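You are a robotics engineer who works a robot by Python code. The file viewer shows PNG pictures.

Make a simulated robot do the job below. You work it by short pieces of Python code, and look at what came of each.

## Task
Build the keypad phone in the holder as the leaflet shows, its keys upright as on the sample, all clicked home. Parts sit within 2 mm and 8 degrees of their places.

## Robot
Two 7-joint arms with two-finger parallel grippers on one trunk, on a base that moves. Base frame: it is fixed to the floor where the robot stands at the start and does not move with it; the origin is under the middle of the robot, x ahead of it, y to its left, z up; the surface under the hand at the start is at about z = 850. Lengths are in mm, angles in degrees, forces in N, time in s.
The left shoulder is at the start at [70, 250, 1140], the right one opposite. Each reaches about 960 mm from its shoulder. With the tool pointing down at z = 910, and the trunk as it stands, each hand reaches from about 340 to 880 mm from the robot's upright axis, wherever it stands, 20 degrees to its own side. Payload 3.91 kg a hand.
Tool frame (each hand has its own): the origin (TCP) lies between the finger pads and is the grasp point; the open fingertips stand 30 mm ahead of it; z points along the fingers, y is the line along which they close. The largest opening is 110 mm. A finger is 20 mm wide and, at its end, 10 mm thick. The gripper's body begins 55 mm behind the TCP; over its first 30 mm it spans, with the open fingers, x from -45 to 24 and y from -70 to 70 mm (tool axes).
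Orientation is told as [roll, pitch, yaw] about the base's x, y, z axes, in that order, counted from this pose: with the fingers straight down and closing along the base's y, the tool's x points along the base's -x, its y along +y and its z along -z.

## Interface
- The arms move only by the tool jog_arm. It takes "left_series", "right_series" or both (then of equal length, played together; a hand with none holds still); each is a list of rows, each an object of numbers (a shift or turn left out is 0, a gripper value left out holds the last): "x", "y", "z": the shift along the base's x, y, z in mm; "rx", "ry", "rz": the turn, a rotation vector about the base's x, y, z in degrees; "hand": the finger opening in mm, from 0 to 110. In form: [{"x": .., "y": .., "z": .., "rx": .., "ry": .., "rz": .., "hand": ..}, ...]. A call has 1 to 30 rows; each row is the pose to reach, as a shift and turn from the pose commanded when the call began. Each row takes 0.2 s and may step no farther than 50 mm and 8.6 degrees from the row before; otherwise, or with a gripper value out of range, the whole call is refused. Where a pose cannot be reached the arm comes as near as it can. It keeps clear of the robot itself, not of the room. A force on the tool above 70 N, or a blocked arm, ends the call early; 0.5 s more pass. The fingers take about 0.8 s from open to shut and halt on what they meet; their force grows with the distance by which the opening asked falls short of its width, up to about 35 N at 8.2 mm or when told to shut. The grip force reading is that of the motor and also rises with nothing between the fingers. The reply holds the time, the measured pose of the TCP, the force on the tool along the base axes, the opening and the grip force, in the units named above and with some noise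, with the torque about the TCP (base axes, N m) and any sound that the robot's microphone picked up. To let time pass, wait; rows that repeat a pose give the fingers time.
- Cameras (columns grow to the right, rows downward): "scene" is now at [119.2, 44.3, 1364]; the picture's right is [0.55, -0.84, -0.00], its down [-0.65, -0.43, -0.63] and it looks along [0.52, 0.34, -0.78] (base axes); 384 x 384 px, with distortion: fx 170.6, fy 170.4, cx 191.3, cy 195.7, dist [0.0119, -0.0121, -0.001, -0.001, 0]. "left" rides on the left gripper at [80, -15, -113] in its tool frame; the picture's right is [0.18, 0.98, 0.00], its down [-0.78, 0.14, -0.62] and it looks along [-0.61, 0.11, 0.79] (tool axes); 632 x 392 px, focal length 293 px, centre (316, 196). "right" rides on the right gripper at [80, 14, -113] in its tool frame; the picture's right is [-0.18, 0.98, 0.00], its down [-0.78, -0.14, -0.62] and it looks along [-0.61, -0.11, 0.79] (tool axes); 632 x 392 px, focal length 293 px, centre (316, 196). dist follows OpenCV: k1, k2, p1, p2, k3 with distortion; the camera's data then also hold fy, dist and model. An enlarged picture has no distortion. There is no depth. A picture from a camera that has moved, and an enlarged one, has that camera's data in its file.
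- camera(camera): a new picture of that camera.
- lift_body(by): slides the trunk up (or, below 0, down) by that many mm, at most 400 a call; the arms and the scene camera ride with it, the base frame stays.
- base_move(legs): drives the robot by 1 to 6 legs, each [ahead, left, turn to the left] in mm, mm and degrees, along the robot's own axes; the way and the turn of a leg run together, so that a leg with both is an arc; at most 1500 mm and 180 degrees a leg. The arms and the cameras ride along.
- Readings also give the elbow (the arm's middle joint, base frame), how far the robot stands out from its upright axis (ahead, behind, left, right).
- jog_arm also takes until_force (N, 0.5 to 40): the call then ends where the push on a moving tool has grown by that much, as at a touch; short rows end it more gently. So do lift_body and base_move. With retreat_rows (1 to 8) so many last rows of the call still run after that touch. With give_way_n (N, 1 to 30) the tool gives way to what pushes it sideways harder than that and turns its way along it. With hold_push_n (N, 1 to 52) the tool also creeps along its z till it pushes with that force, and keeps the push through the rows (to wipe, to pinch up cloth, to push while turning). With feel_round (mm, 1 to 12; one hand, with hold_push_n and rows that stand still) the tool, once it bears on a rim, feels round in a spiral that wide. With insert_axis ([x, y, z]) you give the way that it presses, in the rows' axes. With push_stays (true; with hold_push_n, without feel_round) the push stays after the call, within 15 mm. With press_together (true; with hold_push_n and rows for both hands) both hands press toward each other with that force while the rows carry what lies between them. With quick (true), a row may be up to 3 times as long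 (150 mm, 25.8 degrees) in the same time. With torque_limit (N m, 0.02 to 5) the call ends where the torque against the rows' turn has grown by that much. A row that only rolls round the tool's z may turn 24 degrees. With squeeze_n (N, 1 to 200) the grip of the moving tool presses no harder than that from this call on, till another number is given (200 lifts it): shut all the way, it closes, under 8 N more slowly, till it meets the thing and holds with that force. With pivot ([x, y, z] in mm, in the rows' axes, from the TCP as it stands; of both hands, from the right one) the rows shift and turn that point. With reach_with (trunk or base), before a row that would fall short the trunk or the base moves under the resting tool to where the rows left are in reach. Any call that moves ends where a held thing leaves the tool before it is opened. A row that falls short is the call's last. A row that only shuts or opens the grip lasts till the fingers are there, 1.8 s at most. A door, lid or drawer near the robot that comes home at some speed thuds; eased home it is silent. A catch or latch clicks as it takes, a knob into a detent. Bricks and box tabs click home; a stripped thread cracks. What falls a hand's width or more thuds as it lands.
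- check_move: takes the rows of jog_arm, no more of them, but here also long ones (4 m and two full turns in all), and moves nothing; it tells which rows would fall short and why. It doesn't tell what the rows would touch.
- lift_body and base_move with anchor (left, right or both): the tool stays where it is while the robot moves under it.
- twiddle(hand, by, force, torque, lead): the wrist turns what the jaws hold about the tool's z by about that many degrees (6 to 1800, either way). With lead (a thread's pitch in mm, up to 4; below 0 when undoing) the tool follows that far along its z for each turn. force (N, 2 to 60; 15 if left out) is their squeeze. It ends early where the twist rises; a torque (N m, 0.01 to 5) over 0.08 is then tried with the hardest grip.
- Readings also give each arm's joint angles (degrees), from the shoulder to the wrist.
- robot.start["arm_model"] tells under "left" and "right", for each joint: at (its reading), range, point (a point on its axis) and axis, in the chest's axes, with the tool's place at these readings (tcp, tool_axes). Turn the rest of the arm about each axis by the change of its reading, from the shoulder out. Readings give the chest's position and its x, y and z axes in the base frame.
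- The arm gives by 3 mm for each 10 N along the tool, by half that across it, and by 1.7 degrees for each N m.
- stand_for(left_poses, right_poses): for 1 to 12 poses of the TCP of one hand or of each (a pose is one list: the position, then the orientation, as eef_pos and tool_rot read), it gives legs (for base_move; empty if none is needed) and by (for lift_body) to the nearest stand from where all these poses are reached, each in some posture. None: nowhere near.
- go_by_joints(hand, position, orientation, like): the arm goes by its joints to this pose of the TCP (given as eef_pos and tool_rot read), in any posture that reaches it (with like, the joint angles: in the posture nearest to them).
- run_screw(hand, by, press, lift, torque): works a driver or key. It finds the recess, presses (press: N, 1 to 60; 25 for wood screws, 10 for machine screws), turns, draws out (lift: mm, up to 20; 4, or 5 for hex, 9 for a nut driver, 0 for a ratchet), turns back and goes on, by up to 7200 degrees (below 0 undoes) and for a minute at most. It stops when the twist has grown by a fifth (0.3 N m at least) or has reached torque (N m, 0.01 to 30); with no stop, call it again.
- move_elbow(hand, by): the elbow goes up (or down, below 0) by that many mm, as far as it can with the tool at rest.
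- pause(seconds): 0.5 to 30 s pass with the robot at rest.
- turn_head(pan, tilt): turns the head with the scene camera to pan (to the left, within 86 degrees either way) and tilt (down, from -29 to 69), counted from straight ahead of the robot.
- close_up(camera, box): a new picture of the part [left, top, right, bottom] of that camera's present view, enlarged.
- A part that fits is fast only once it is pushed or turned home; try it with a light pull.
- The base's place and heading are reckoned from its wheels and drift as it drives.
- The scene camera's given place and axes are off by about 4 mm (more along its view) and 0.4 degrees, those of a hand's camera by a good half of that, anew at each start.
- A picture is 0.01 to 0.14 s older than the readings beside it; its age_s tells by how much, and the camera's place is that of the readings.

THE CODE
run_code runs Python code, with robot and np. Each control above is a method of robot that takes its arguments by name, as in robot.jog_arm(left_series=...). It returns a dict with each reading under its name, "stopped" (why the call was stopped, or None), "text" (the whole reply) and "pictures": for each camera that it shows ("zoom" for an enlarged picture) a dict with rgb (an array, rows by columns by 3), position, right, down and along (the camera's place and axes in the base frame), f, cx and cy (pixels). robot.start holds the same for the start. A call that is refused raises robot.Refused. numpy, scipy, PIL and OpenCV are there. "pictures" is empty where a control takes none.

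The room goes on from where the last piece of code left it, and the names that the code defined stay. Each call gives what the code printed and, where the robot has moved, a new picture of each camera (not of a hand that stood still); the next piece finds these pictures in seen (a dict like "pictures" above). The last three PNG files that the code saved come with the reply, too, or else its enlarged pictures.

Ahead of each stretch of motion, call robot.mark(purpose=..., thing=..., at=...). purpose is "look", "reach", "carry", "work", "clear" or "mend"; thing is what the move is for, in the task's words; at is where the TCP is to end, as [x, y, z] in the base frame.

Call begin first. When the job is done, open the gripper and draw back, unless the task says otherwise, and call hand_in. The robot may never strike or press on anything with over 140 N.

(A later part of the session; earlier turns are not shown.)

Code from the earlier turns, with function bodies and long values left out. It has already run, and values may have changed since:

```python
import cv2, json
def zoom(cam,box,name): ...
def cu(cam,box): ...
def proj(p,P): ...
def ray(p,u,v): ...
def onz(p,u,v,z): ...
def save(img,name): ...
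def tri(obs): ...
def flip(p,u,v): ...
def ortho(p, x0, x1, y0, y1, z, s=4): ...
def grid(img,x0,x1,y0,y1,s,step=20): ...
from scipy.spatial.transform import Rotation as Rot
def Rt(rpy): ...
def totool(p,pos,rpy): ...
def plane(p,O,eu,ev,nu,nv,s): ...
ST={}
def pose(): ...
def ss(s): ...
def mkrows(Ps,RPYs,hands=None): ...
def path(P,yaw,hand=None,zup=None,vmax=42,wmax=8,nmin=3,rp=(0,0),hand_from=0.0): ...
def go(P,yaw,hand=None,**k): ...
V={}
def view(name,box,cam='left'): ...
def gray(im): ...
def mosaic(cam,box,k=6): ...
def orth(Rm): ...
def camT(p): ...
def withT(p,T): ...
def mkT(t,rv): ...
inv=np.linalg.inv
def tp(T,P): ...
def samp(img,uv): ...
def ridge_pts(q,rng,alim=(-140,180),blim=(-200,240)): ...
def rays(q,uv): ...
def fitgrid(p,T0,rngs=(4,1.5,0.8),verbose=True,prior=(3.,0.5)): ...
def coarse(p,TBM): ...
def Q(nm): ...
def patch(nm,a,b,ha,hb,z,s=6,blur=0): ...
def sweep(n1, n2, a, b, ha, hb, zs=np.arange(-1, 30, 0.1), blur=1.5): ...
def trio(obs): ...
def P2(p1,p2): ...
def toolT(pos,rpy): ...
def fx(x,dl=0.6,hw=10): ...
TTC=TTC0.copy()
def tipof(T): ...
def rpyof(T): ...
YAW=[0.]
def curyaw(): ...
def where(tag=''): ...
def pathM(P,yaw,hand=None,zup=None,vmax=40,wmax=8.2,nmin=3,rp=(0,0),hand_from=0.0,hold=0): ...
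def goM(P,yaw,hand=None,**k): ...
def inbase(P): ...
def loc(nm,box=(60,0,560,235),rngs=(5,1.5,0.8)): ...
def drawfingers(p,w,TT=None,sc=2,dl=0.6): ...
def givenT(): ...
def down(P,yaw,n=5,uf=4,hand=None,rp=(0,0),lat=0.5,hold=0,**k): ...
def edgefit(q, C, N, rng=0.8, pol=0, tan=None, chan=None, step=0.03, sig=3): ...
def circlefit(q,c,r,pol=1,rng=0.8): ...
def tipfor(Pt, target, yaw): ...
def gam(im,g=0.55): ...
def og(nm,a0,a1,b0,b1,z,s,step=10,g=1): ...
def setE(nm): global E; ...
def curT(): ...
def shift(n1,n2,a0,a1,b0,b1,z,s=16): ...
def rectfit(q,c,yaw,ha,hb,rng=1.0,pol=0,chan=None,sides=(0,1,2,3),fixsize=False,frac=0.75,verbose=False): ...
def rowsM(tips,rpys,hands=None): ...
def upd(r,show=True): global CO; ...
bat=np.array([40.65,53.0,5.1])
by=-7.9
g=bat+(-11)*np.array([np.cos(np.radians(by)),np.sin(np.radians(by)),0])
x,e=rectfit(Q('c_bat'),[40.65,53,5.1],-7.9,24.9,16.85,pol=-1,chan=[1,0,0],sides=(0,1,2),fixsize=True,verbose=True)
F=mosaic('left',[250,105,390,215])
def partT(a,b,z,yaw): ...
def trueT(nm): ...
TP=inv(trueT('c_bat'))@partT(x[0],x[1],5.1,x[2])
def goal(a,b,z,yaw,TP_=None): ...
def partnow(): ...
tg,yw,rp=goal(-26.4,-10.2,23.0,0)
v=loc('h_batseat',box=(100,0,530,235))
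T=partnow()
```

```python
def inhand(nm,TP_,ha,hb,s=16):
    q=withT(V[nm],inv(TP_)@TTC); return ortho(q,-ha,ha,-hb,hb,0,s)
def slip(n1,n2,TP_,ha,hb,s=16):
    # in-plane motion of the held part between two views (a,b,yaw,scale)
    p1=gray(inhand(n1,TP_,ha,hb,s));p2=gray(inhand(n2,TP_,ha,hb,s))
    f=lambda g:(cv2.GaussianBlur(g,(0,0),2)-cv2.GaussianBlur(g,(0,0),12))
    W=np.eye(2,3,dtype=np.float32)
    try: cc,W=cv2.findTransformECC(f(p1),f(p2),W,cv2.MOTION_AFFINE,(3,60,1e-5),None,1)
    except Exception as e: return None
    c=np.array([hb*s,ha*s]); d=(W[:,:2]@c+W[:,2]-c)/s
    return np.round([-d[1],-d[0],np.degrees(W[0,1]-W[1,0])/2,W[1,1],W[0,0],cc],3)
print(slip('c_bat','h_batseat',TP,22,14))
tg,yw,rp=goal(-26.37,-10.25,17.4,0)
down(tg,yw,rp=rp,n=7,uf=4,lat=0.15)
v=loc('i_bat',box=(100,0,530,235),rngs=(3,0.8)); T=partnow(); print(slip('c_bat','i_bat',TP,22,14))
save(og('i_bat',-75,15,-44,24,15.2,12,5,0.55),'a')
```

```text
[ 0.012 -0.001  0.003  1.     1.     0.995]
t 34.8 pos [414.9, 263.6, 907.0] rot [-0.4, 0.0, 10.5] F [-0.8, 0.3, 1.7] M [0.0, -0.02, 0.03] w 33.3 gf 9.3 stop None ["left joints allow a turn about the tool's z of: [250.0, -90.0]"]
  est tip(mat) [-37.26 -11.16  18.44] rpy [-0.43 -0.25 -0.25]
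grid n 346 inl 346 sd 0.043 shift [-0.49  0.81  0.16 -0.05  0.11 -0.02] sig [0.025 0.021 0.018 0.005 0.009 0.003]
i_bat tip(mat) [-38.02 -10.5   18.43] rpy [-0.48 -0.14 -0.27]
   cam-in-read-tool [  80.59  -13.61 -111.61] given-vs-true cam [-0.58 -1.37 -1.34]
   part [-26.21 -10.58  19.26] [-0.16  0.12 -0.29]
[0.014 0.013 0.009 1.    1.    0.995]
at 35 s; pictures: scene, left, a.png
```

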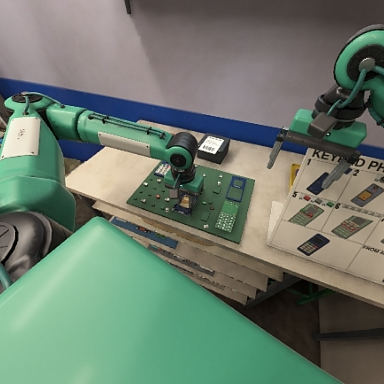

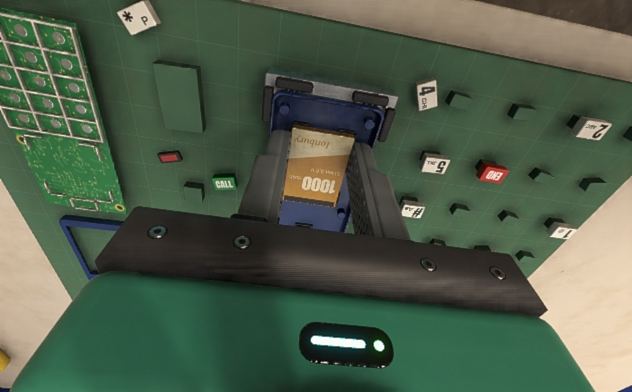

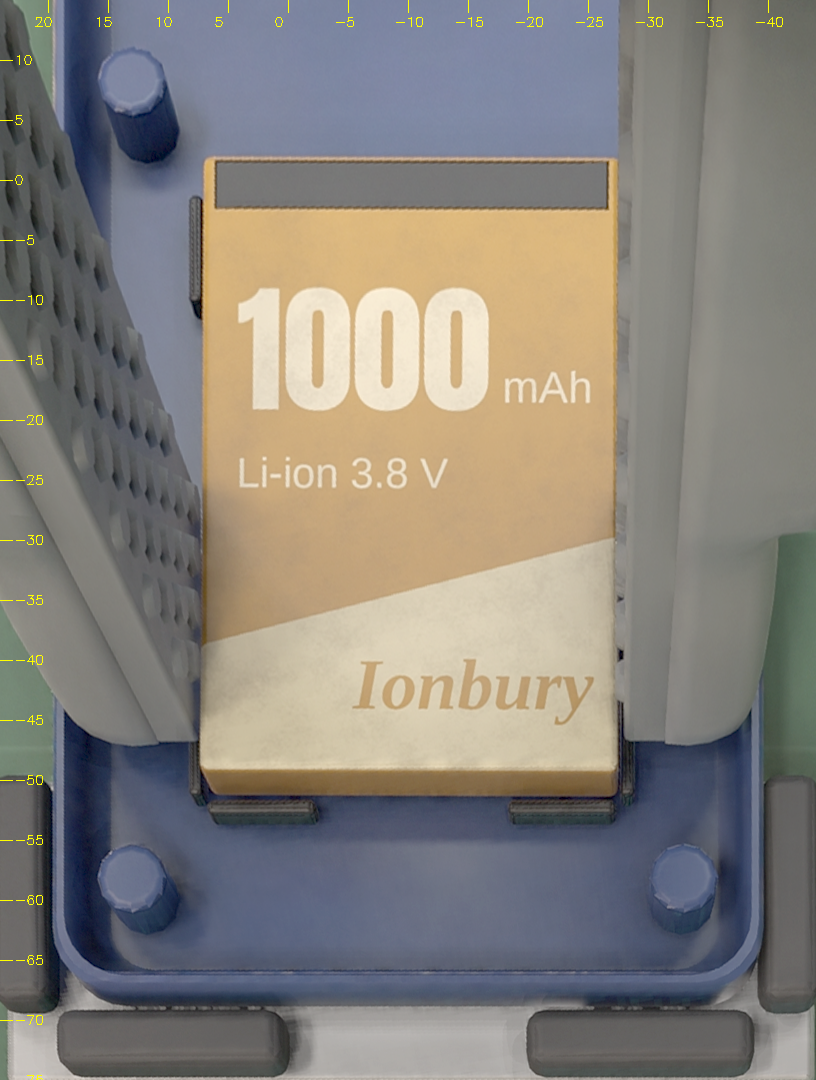

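```python
robot.mark(purpose="work",thing="battery",at=inbase([-38,-10.4,17.6]))
r=upd(robot.jog_arm(left_series=[{}]*5,hold_push_n=10)); where()
v=loc('i_bat2',box=(100,0,530,235),rngs=(3,0.8)); T=partnow(); print(slip('c_bat','i_bat2',TP,22,14))
print(shift('h_batseat','i_bat2',-69,-51.5,-40,20,17))
save(og('i_bat2',-75,15,-44,24,15.2,12,5,0.55),'a')
```

```text
t 36.0 pos [414.2, 264.6, 905.9] rot [-0.3, 0.1, 10.5] F [-3.1, 2.0, 9.1] M [0.12, 0.09, 0.0] w 33.3 gf 9.4 stop None ['left_mean force: [-2.08, 1.93, 7.74]', 'right_mean force: [0.08, -0.04, -0.17]', "left joints allow a turn about the tool's z of: [250.0, -90.0]", 'heard: snap']
 tip(mat) [-38.57  -9.34  17.33] rpy [-0.38 -0.04 -0.27]
grid n 339 inl 339 sd 0.042 shift [-0.04 -0.89 -0.02  0.05 -0.1  -0.04] sig [0.024 0.021 0.018 0.005 0.009 0.003]
i_bat2 tip(mat) [-38.35 -10.17  17.46] rpy [-0.33 -0.14 -0.31]
   cam-in-read-tool [  80.78  -15.05 -112.58] given-vs-true cam [-0.75 -1.9  -0.33]
   part [-26.54 -10.26  18.3 ] [-0.01  0.12 -0.34]
[0.042 0.039 0.038 1.003 1.001 0.994]
[ 0.011 -0.027  0.876]
at 36 s; pictures: scene, a.png
```

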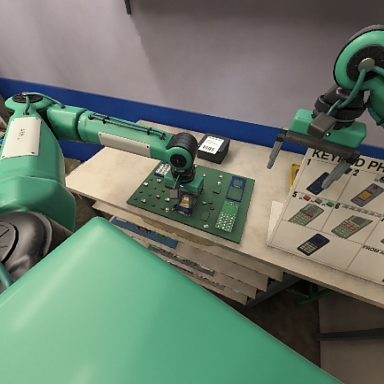

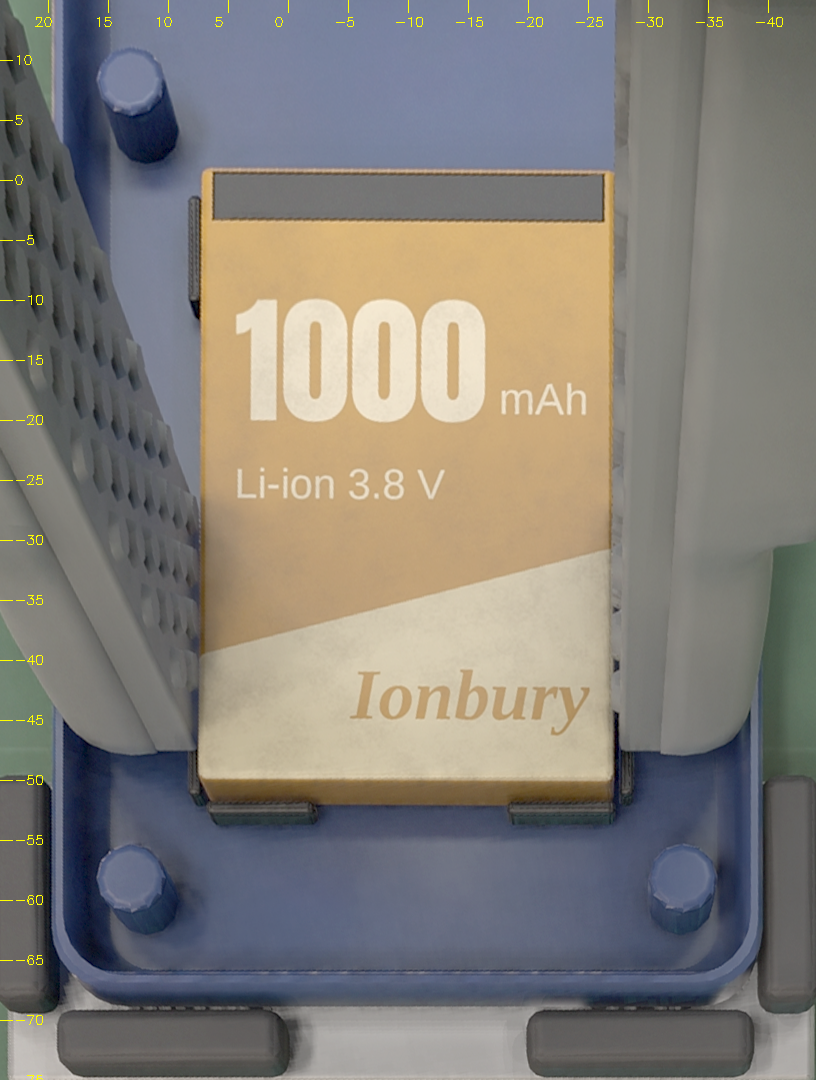

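```python
v=loc('w1',box=(0,0,330,235),rngs=(1.5,0.8))
for nm_,pp in dict(brd_mid=(15,-160,10,12),brd_grid=(-45,-160,12,12),brd_hole=(42,-141,3,3)).items():
    print(nm_,[(n,sweep('w1',n,*pp,zs=np.arange(0,14,.1))) for n in('r0','s1')])
save(np.hstack([og(n,-95,60,-200,-120,3,9,5) for n in('w1','s1')]),'a')
save(v['rgb'][::-1,::-1][:1200,1100:],'b')
```

```text
grid n 195 inl 195 sd 0.044 shift [ 0.09  0.06  0.1  -0.01  0.04 -0.01] sig [0.041 0.033 0.049 0.01  0.015 0.006]
w1 tip(mat) [-38.35 -10.15  17.5 ] rpy [-0.34 -0.11 -0.32]
   cam-in-read-tool [  80.78  -15.05 -112.58] given-vs-true cam [-0.84 -1.96 -0.43]
brd_mid [('r0', [8.13, -153.13, 8.3, 0.99]), ('s1', [8.05, -153.05, 8.4, 0.92])]
brd_grid [('r0', [-45.0, -160.0, 0.0, 0.0]), ('s1', [-49.66, -151.56, 10.2, 0.56])]
brd_hole [('r0', [33.75, -135.1, 8.3, 0.98]), ('s1', [33.65, -135.03, 8.4, 0.96])]
at 36 s; pictures: a.png, b.png
```

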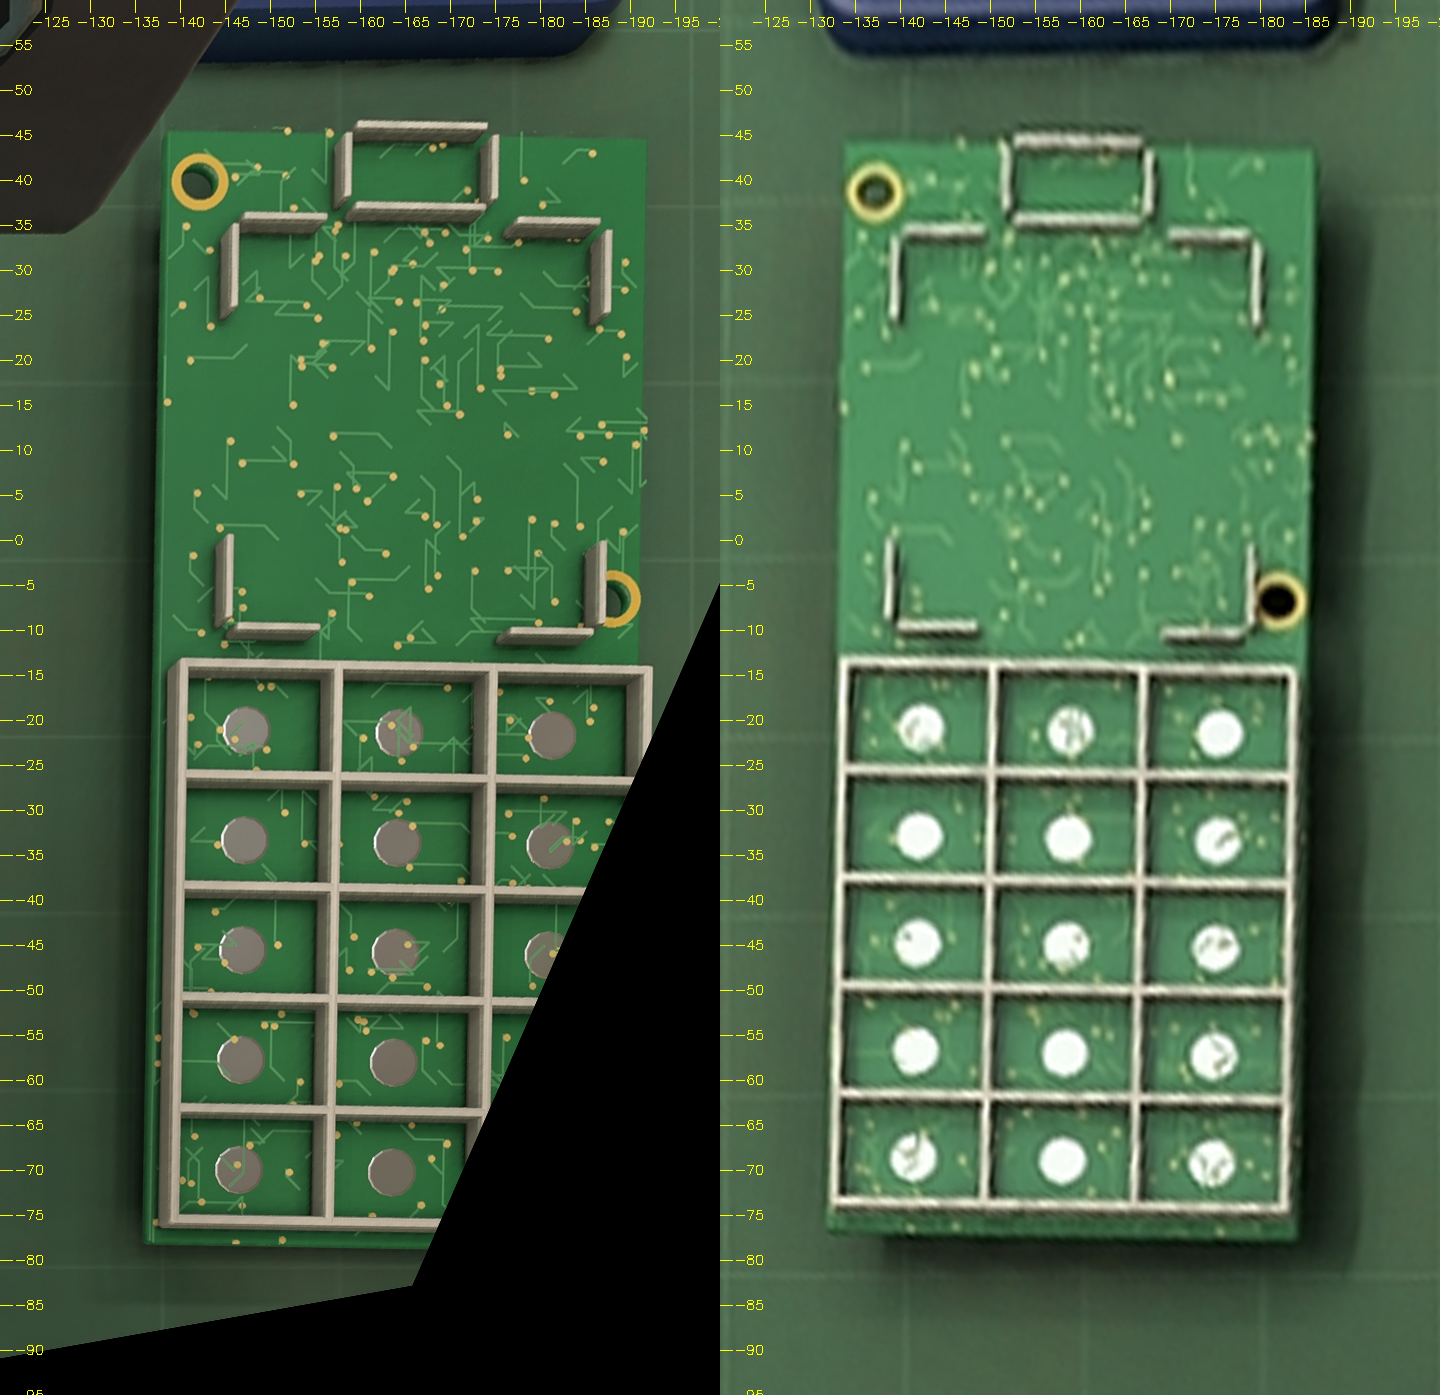

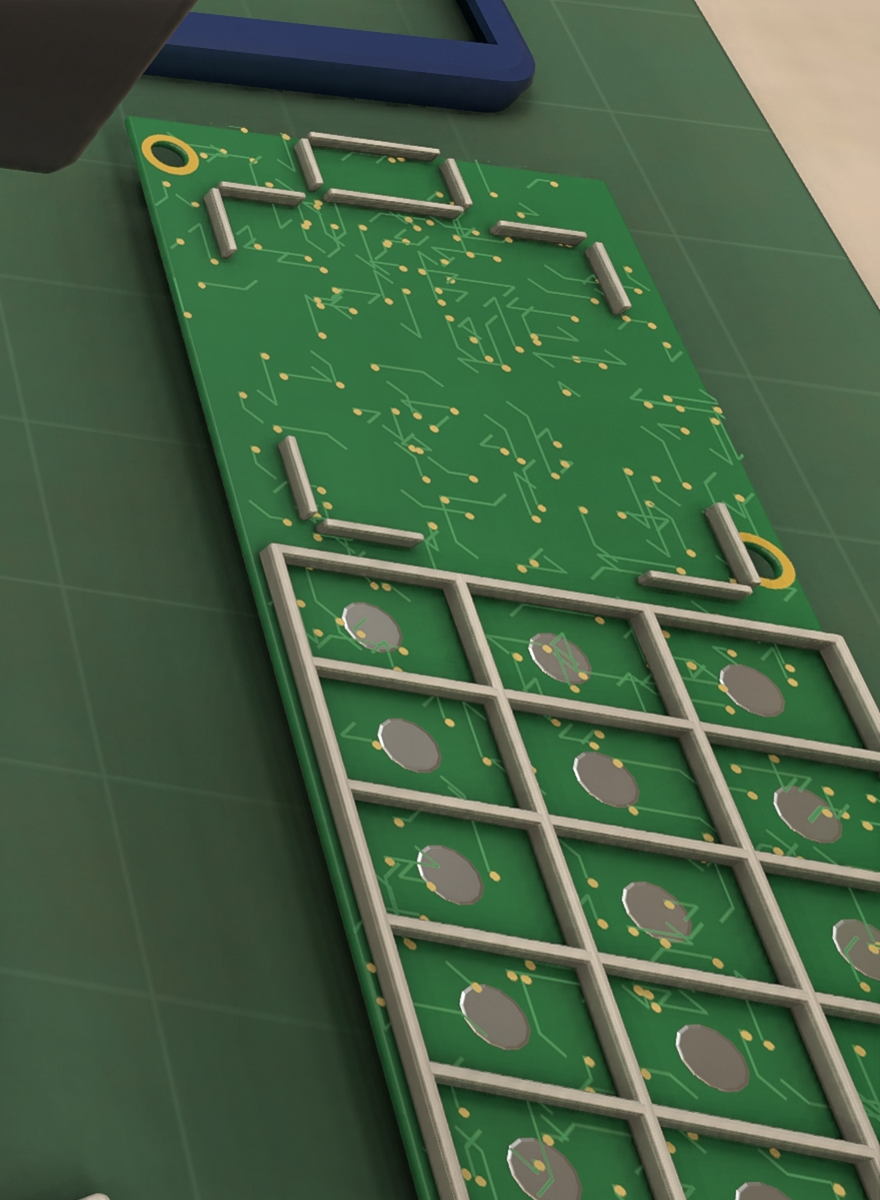

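```python
T0=curT(); p0=tipof(T0); r0=rpyof(T0)
robot.mark(purpose="clear",thing="battery",at=inbase(p0+[0,0,15]))
rows=rowsM([p0+[0,0,-0.3]]*2,[r0]*2,[None,35.2])
r=upd(robot.jog_arm(left_series=rows)); where()
v=loc('r_bat',box=(100,0,530,235),rngs=(3,0.8))
print(shift('h_batseat','r_bat',-69,-51.5,-40,20,17))
save(og('r_bat',-75,15,-44,24,18,12,5,0.55),'a')
```

```text
t 37.0 pos [414.1, 264.3, 906.3] rot [-0.1, -0.3, 10.5] F [-0.4, 2.4, 0.0] M [0.1, 0.07, -0.05] w 32.9 gf 26.3 stop None ["left joints allow a turn about the tool's z of: [250.0, -90.0]"]
 tip(mat) [-38.3  -10.32  17.9 ] rpy [-0.14 -0.51 -0.32]
grid n 346 inl 346 sd 0.043 shift [-0.23  0.68 -0.01 -0.17 -0.05 -0.06] sig [0.024 0.021 0.018 0.005 0.009 0.003]
r_bat tip(mat) [-38.39 -10.16  17.91] rpy [-0.31 -0.55 -0.38]
   cam-in-read-tool [  80.1   -14.12 -112.  ] given-vs-true cam [ 0.09 -1.71 -0.99]
[-0.141 -0.053  0.863]
at 37 s; pictures: scene, a.png
```

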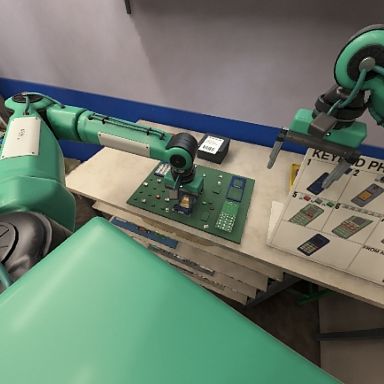

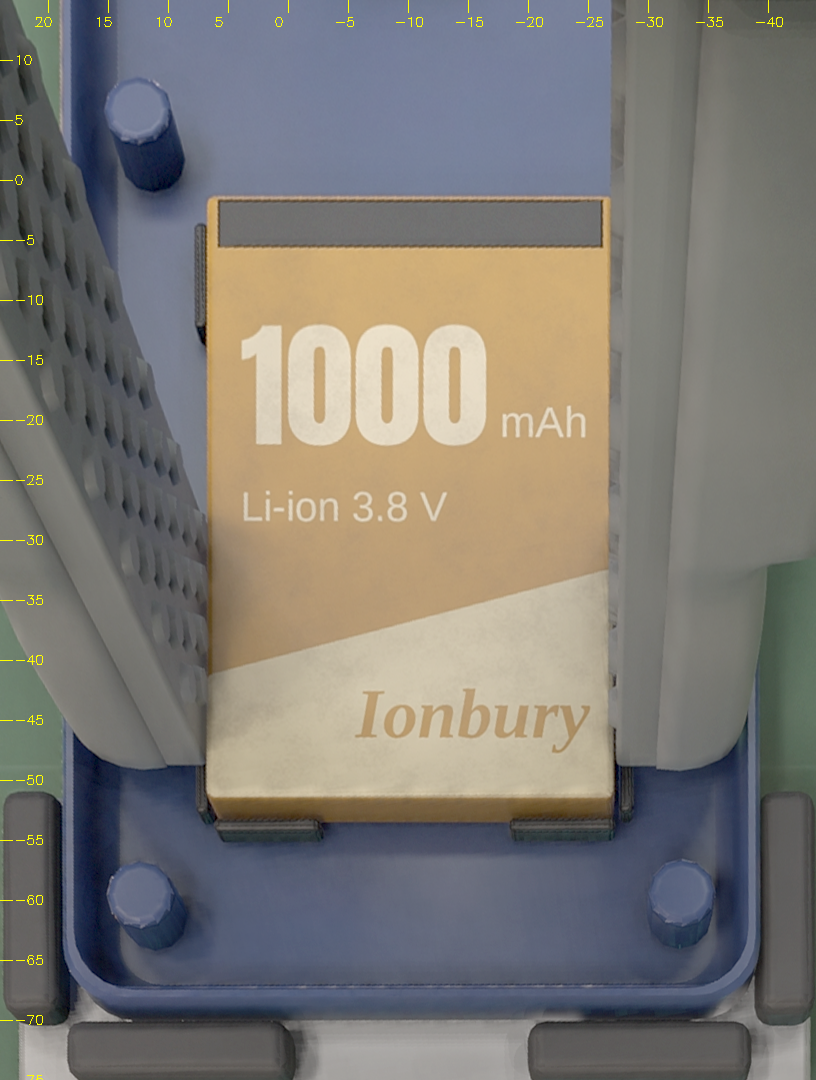

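```python
F=mosaic('left',[250,105,390,215]); save(gam(drawfingers(F,33.3)),'a')
r=upd(robot.pause(seconds=0.5))
F=mosaic('left',[250,105,390,215]); save(gam(drawfingers(F,33.3)),'b')
Sx=mosaic('scene',[155,175,219,239]); save(gam(cv2.resize(Sx['rgb'],None,fx=3,fy=3,interpolation=cv2.INTER_CUBIC),.7),'c')
```

```text
t 37.5 pos [415.5, 263.6, 905.2] rot [0.0, -0.2, 10.8] F [-0.3, 2.3, 0.0] M [0.05, 0.01, 0.0] w 33.5 gf 2.4 stop None ['left_mean force: [-0.73, 1.2, 0.47]', 'right_mean force: [-0.16, 0.18, 0.15]']
at 38 s; pictures: scene, a.png, b.png, c.png
```

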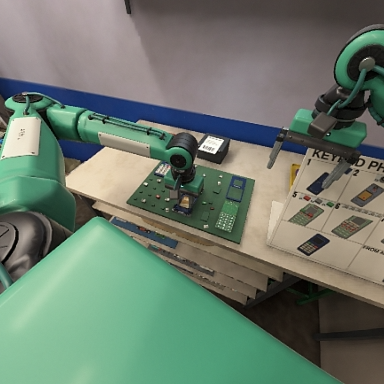

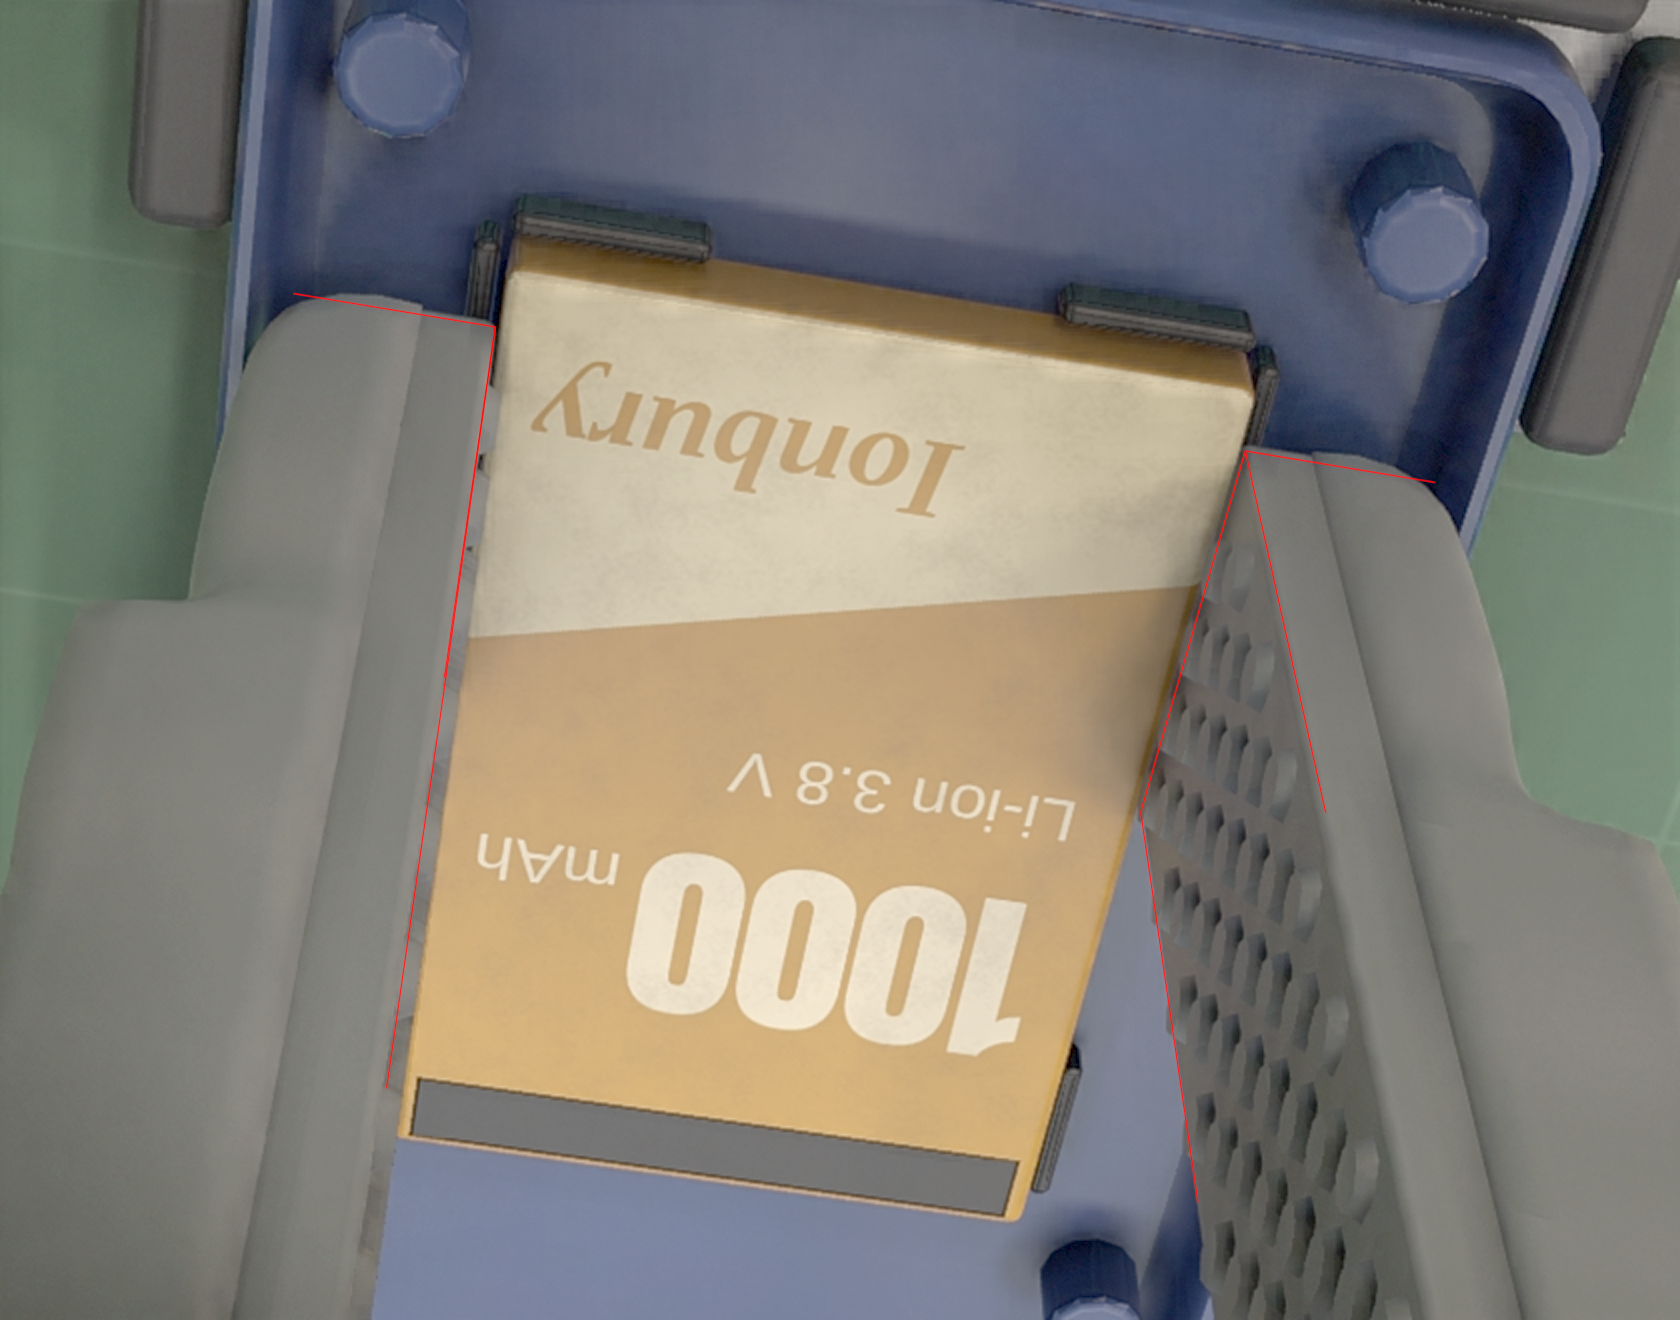

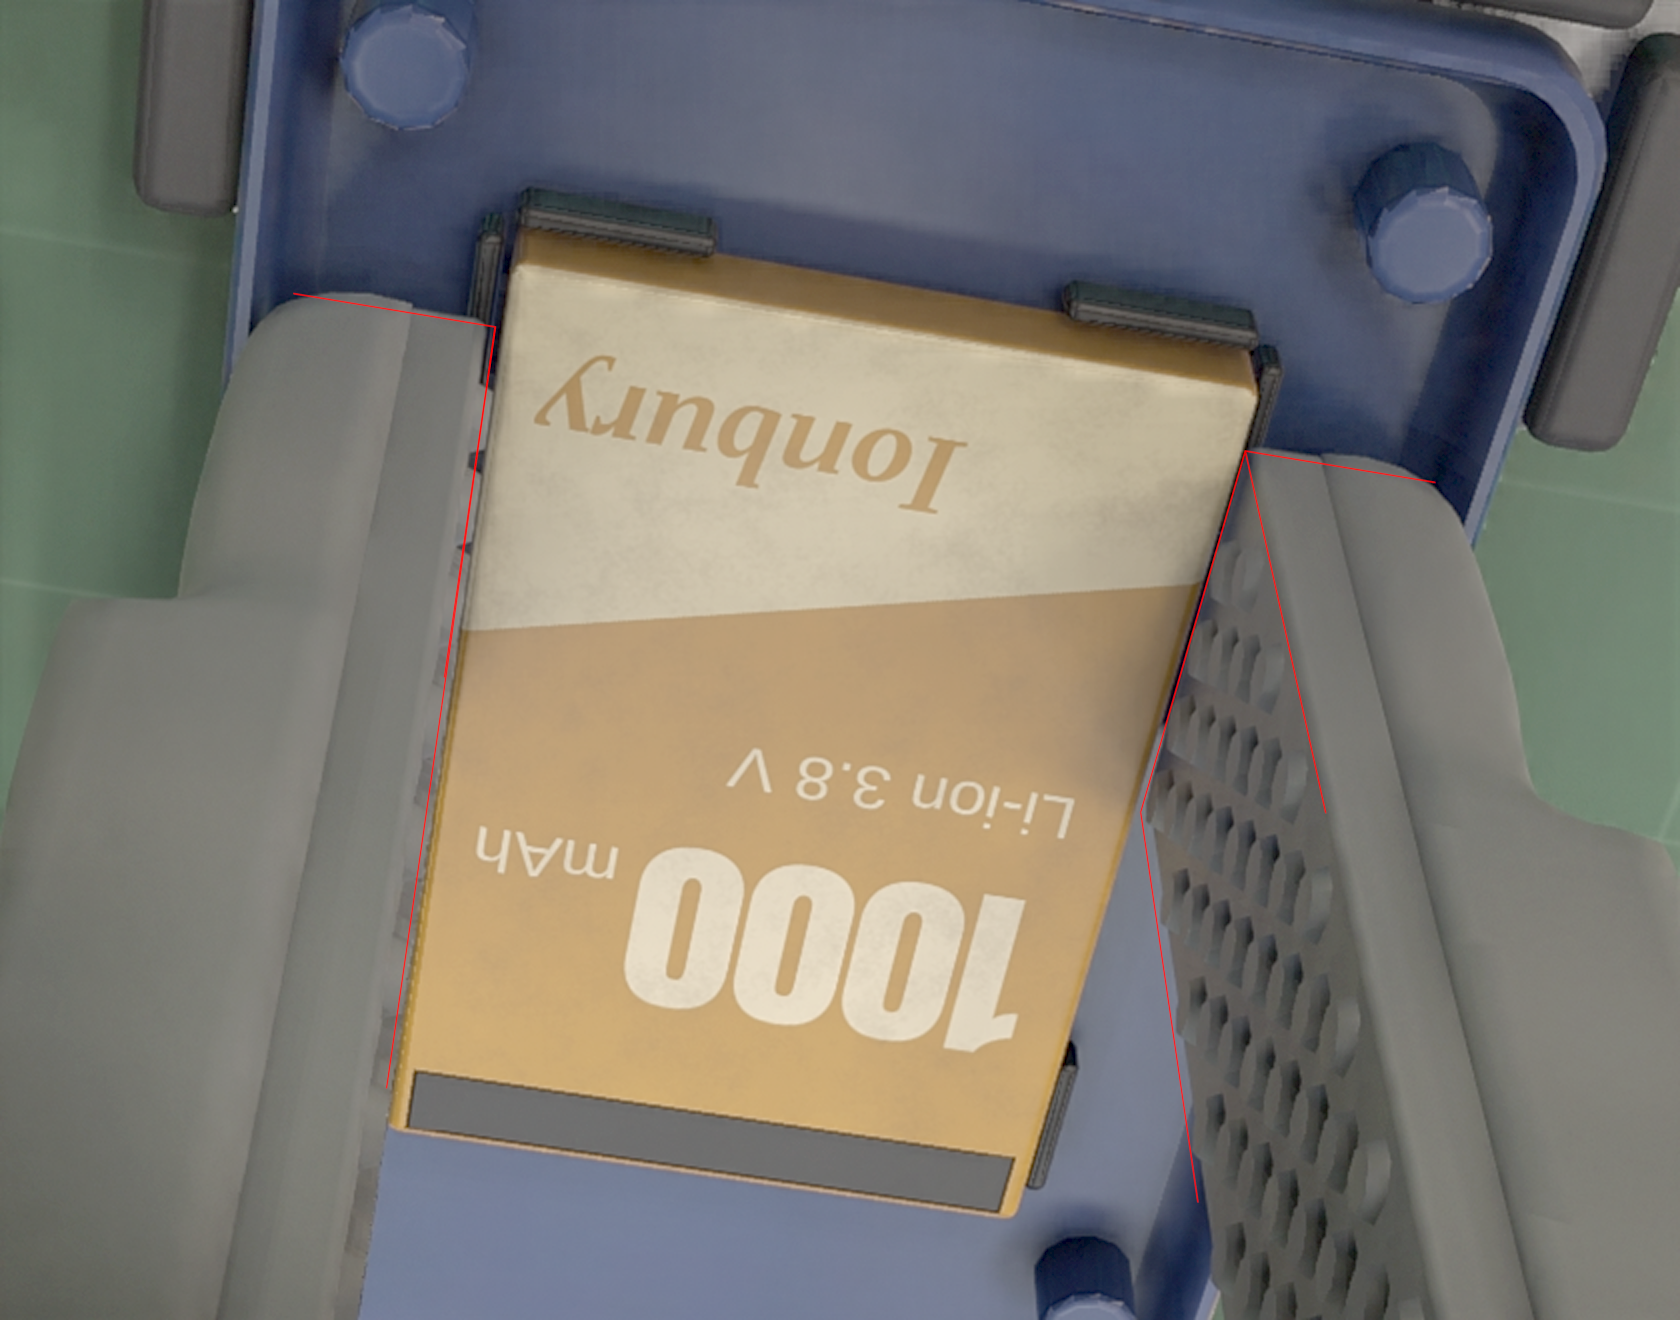

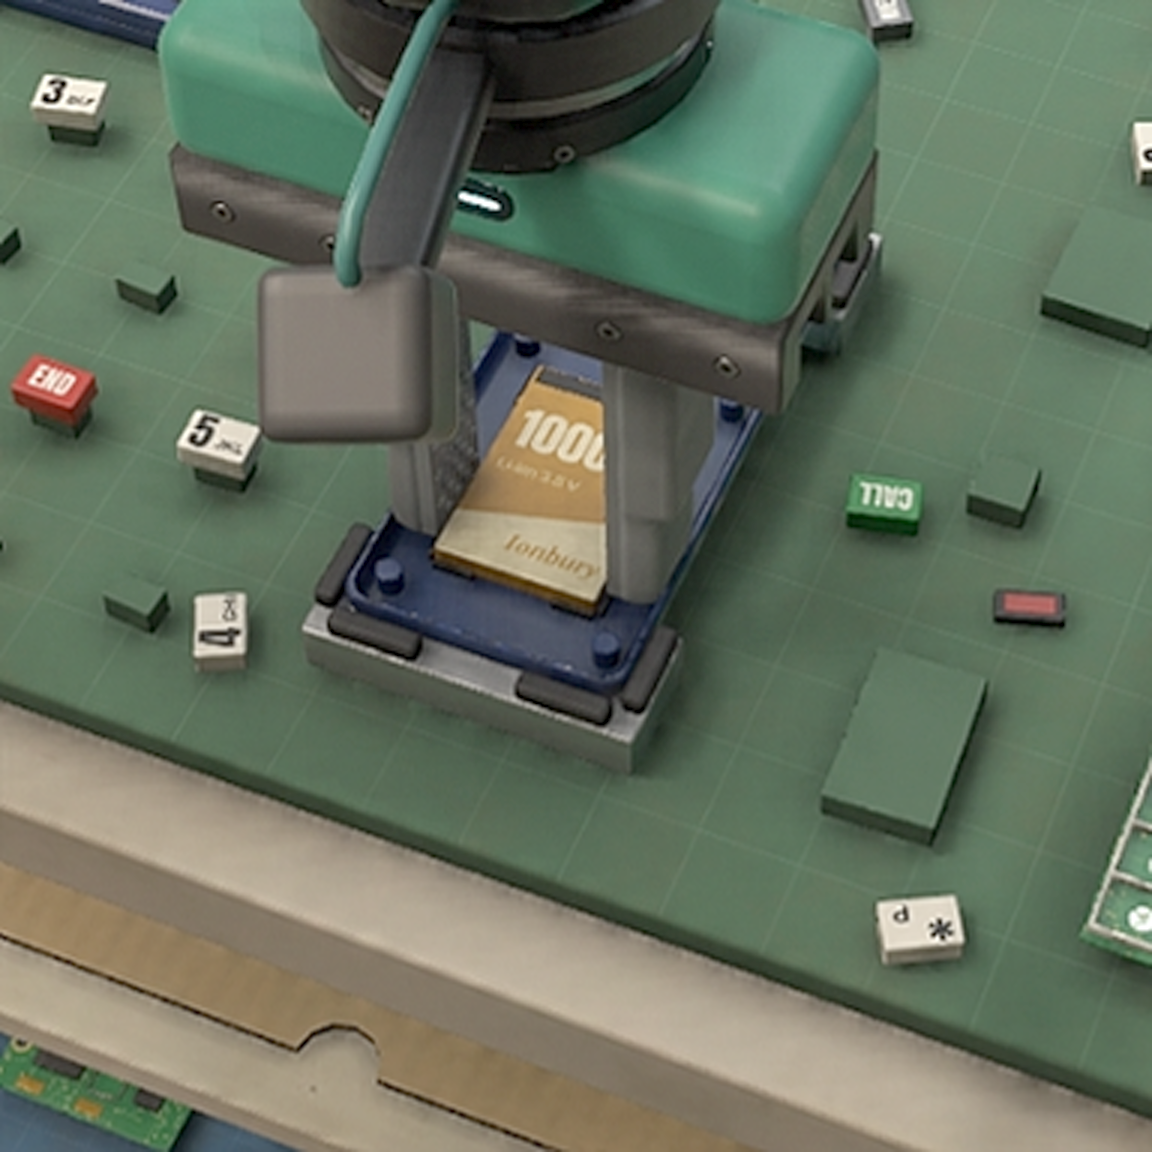

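```python
r=upd(robot.jog_arm(left_series=[{'z':0.3,'hand':35.2}]))
if ST['left_grip_width']>34.3 and ST['left_finger_force']<1.5:
    robot.mark(purpose="reach",thing="board",at=inbase([-20,-156,8.6]))
    T0=curT(); p0=tipof(T0); r0=rpyof(T0)
    rows=pathM([-20,-156,24],-0.9,hand=59,zup=40,nmin=12,hand_from=0.3,hold=1)
    print(rows[:4])
    r=upd(robot.jog_arm(left_series=rows)); YAW[0]=-0.9; where()
    v=loc('h_brd',box=(100,0,632,235))
    save(v['rgb'][::-1,::-1][::2,::2],'a')
    save(og('h_brd',-90,55,-195,-120,8.3,9,5),'b')
```

```text
t 38.5 pos [415.1, 264.1, 905.1] rot [-0.1, -0.1, 10.7] F [0.0, 0.2, -0.1] M [0.01, 0.01, -0.02] w 32.9 gf 25.8 stop None ["left joints allow a turn about the tool's z of: [250.0, -90.0]"]
at 39 s; pictures: scene
```

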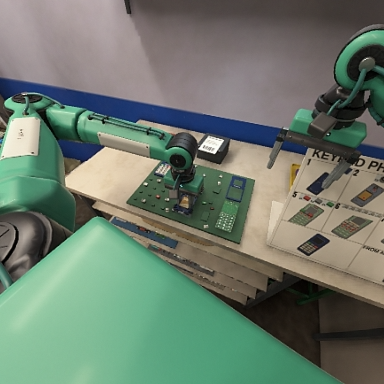

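```python
r=upd(robot.jog_arm(left_series=[{'hand':37.5}],squeeze_n=200))
v=loc('r_bat2',box=(100,0,530,235),rngs=(3,0.8))
print(shift('h_batseat','r_bat2',-69,-51.5,-40,20,17))
F=mosaic('left',[250,105,390,215]); save(gam(drawfingers(F,ST['left_grip_width'])),'a')
```

```text
t 39.1 pos [413.1, 265.5, 906.6] rot [-0.1, -0.1, 10.7] F [-0.1, -0.1, 0.5] M [0.01, 0.0, -0.01] w 35.3 gf 0.1 stop None ['left_mean force: [-0.26, -0.29, 0.11]', 'right_mean force: [-0.02, 0.1, -0.15]', "left joints allow a turn about the tool's z of: [250.0, -90.0]"]
grid n 337 inl 337 sd 0.043 shift [ 1.14 -0.39 -0.1  -0.08  0.05 -0.03] sig [0.025 0.021 0.019 0.005 0.009 0.003]
r_bat2 tip(mat) [-38.24  -9.42  18.01] rpy [-0.39 -0.3  -0.2 ]
   cam-in-read-tool [  79.6   -14.23 -112.31] given-vs-true cam [-0.55 -1.42 -0.58]
[-0.153  0.794  0.779]
at 39 s; pictures: scene, a.png
```

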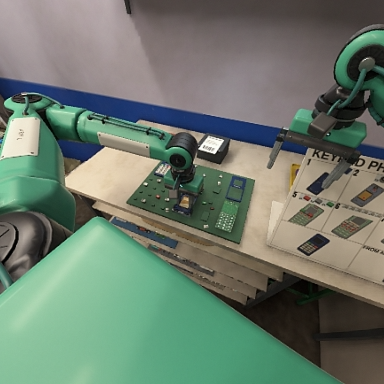

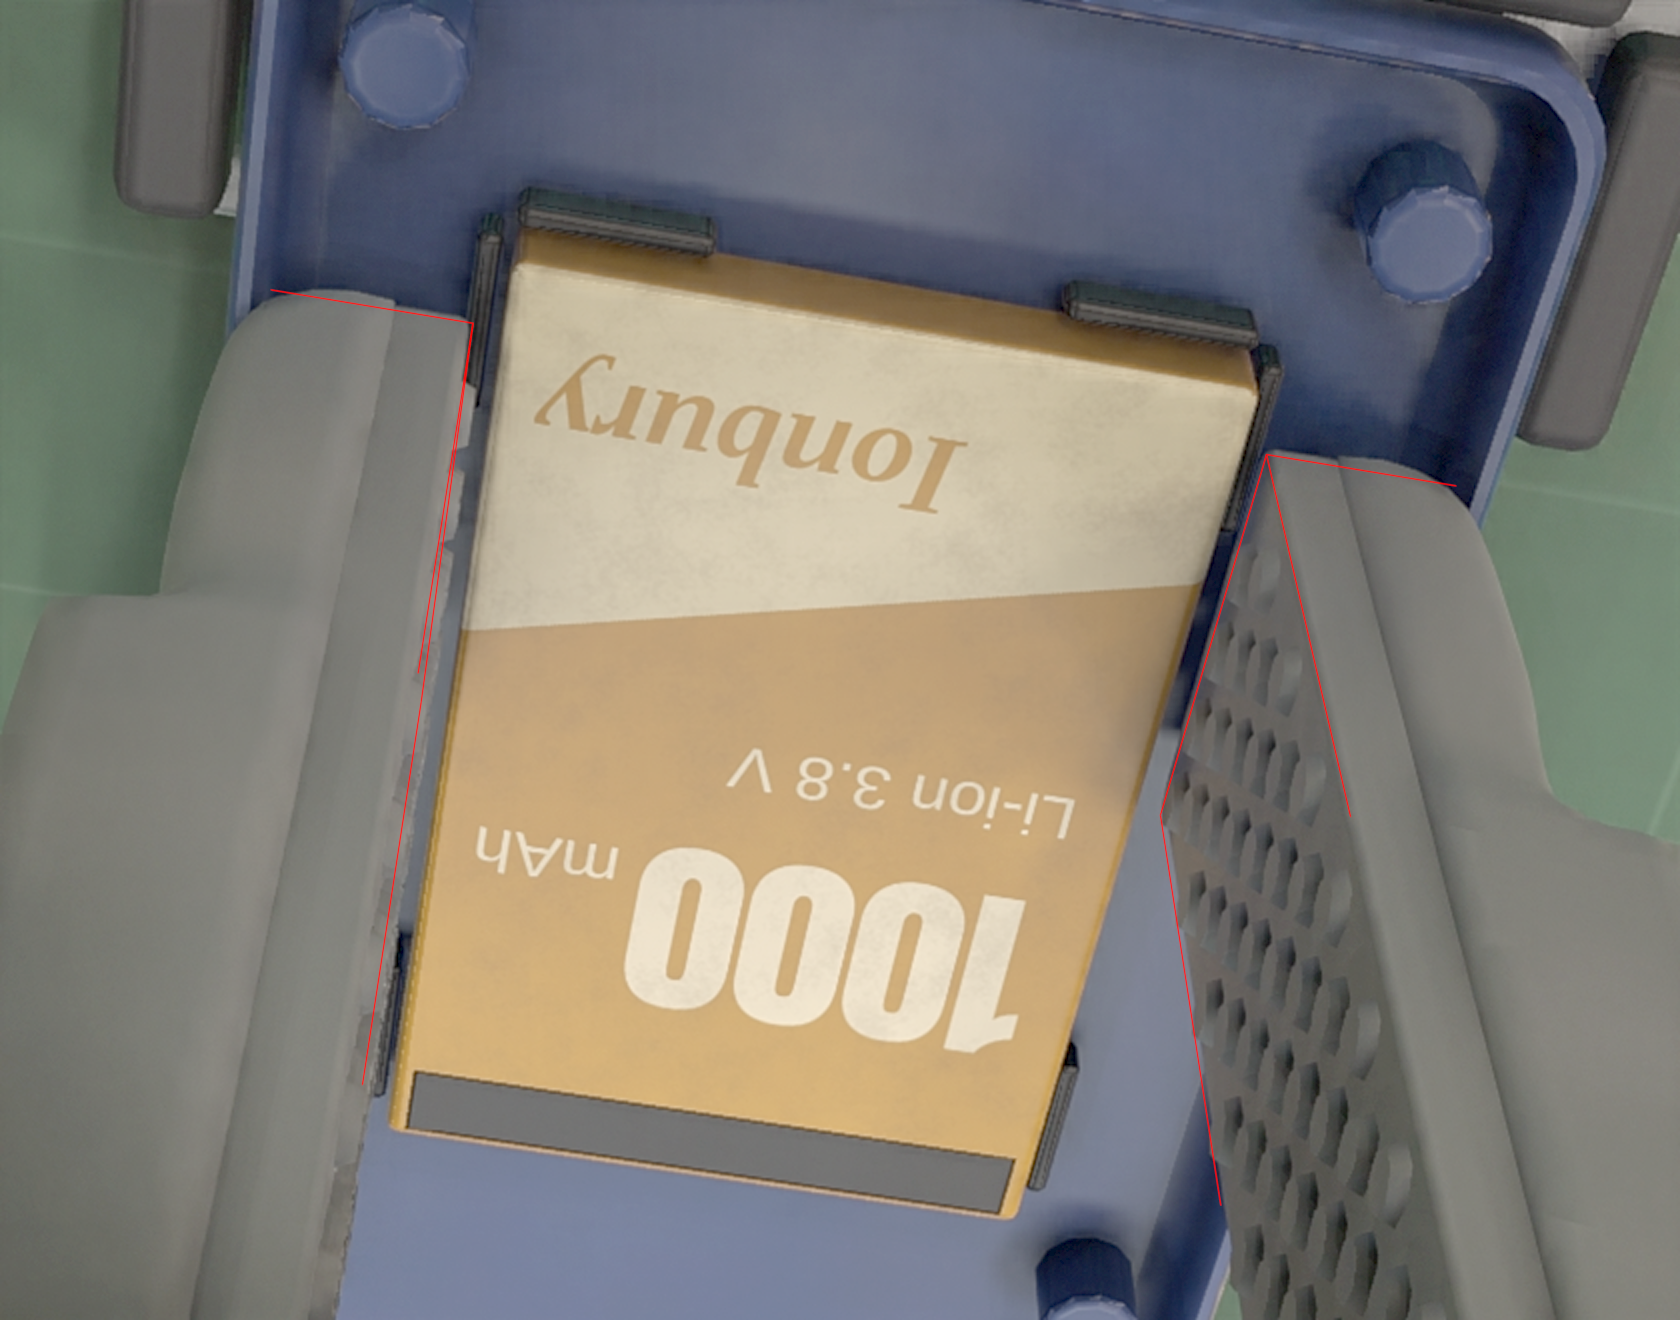

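```python
r=upd(robot.jog_arm(left_series=[{'hand':34.3}]))
F=mosaic('left',[250,105,390,215]); save(gam(drawfingers(F,ST['left_grip_width'])),'a')
```

```text
t 39.5 pos [413.5, 265.2, 906.7] rot [-0.3, -0.1, 10.7] F [-1.3, 0.0, -0.9] M [0.0, 0.01, 0.04] w 33.8 gf 4.4 stop None ['left_mean force: [-0.25, 0.06, 0.28]', 'right_mean force: [-0.09, 0.1, -0.02]', "left joints allow a turn about the tool's z of: [250.0, -90.0]"]
at 40 s; pictures: scene, a.png
```

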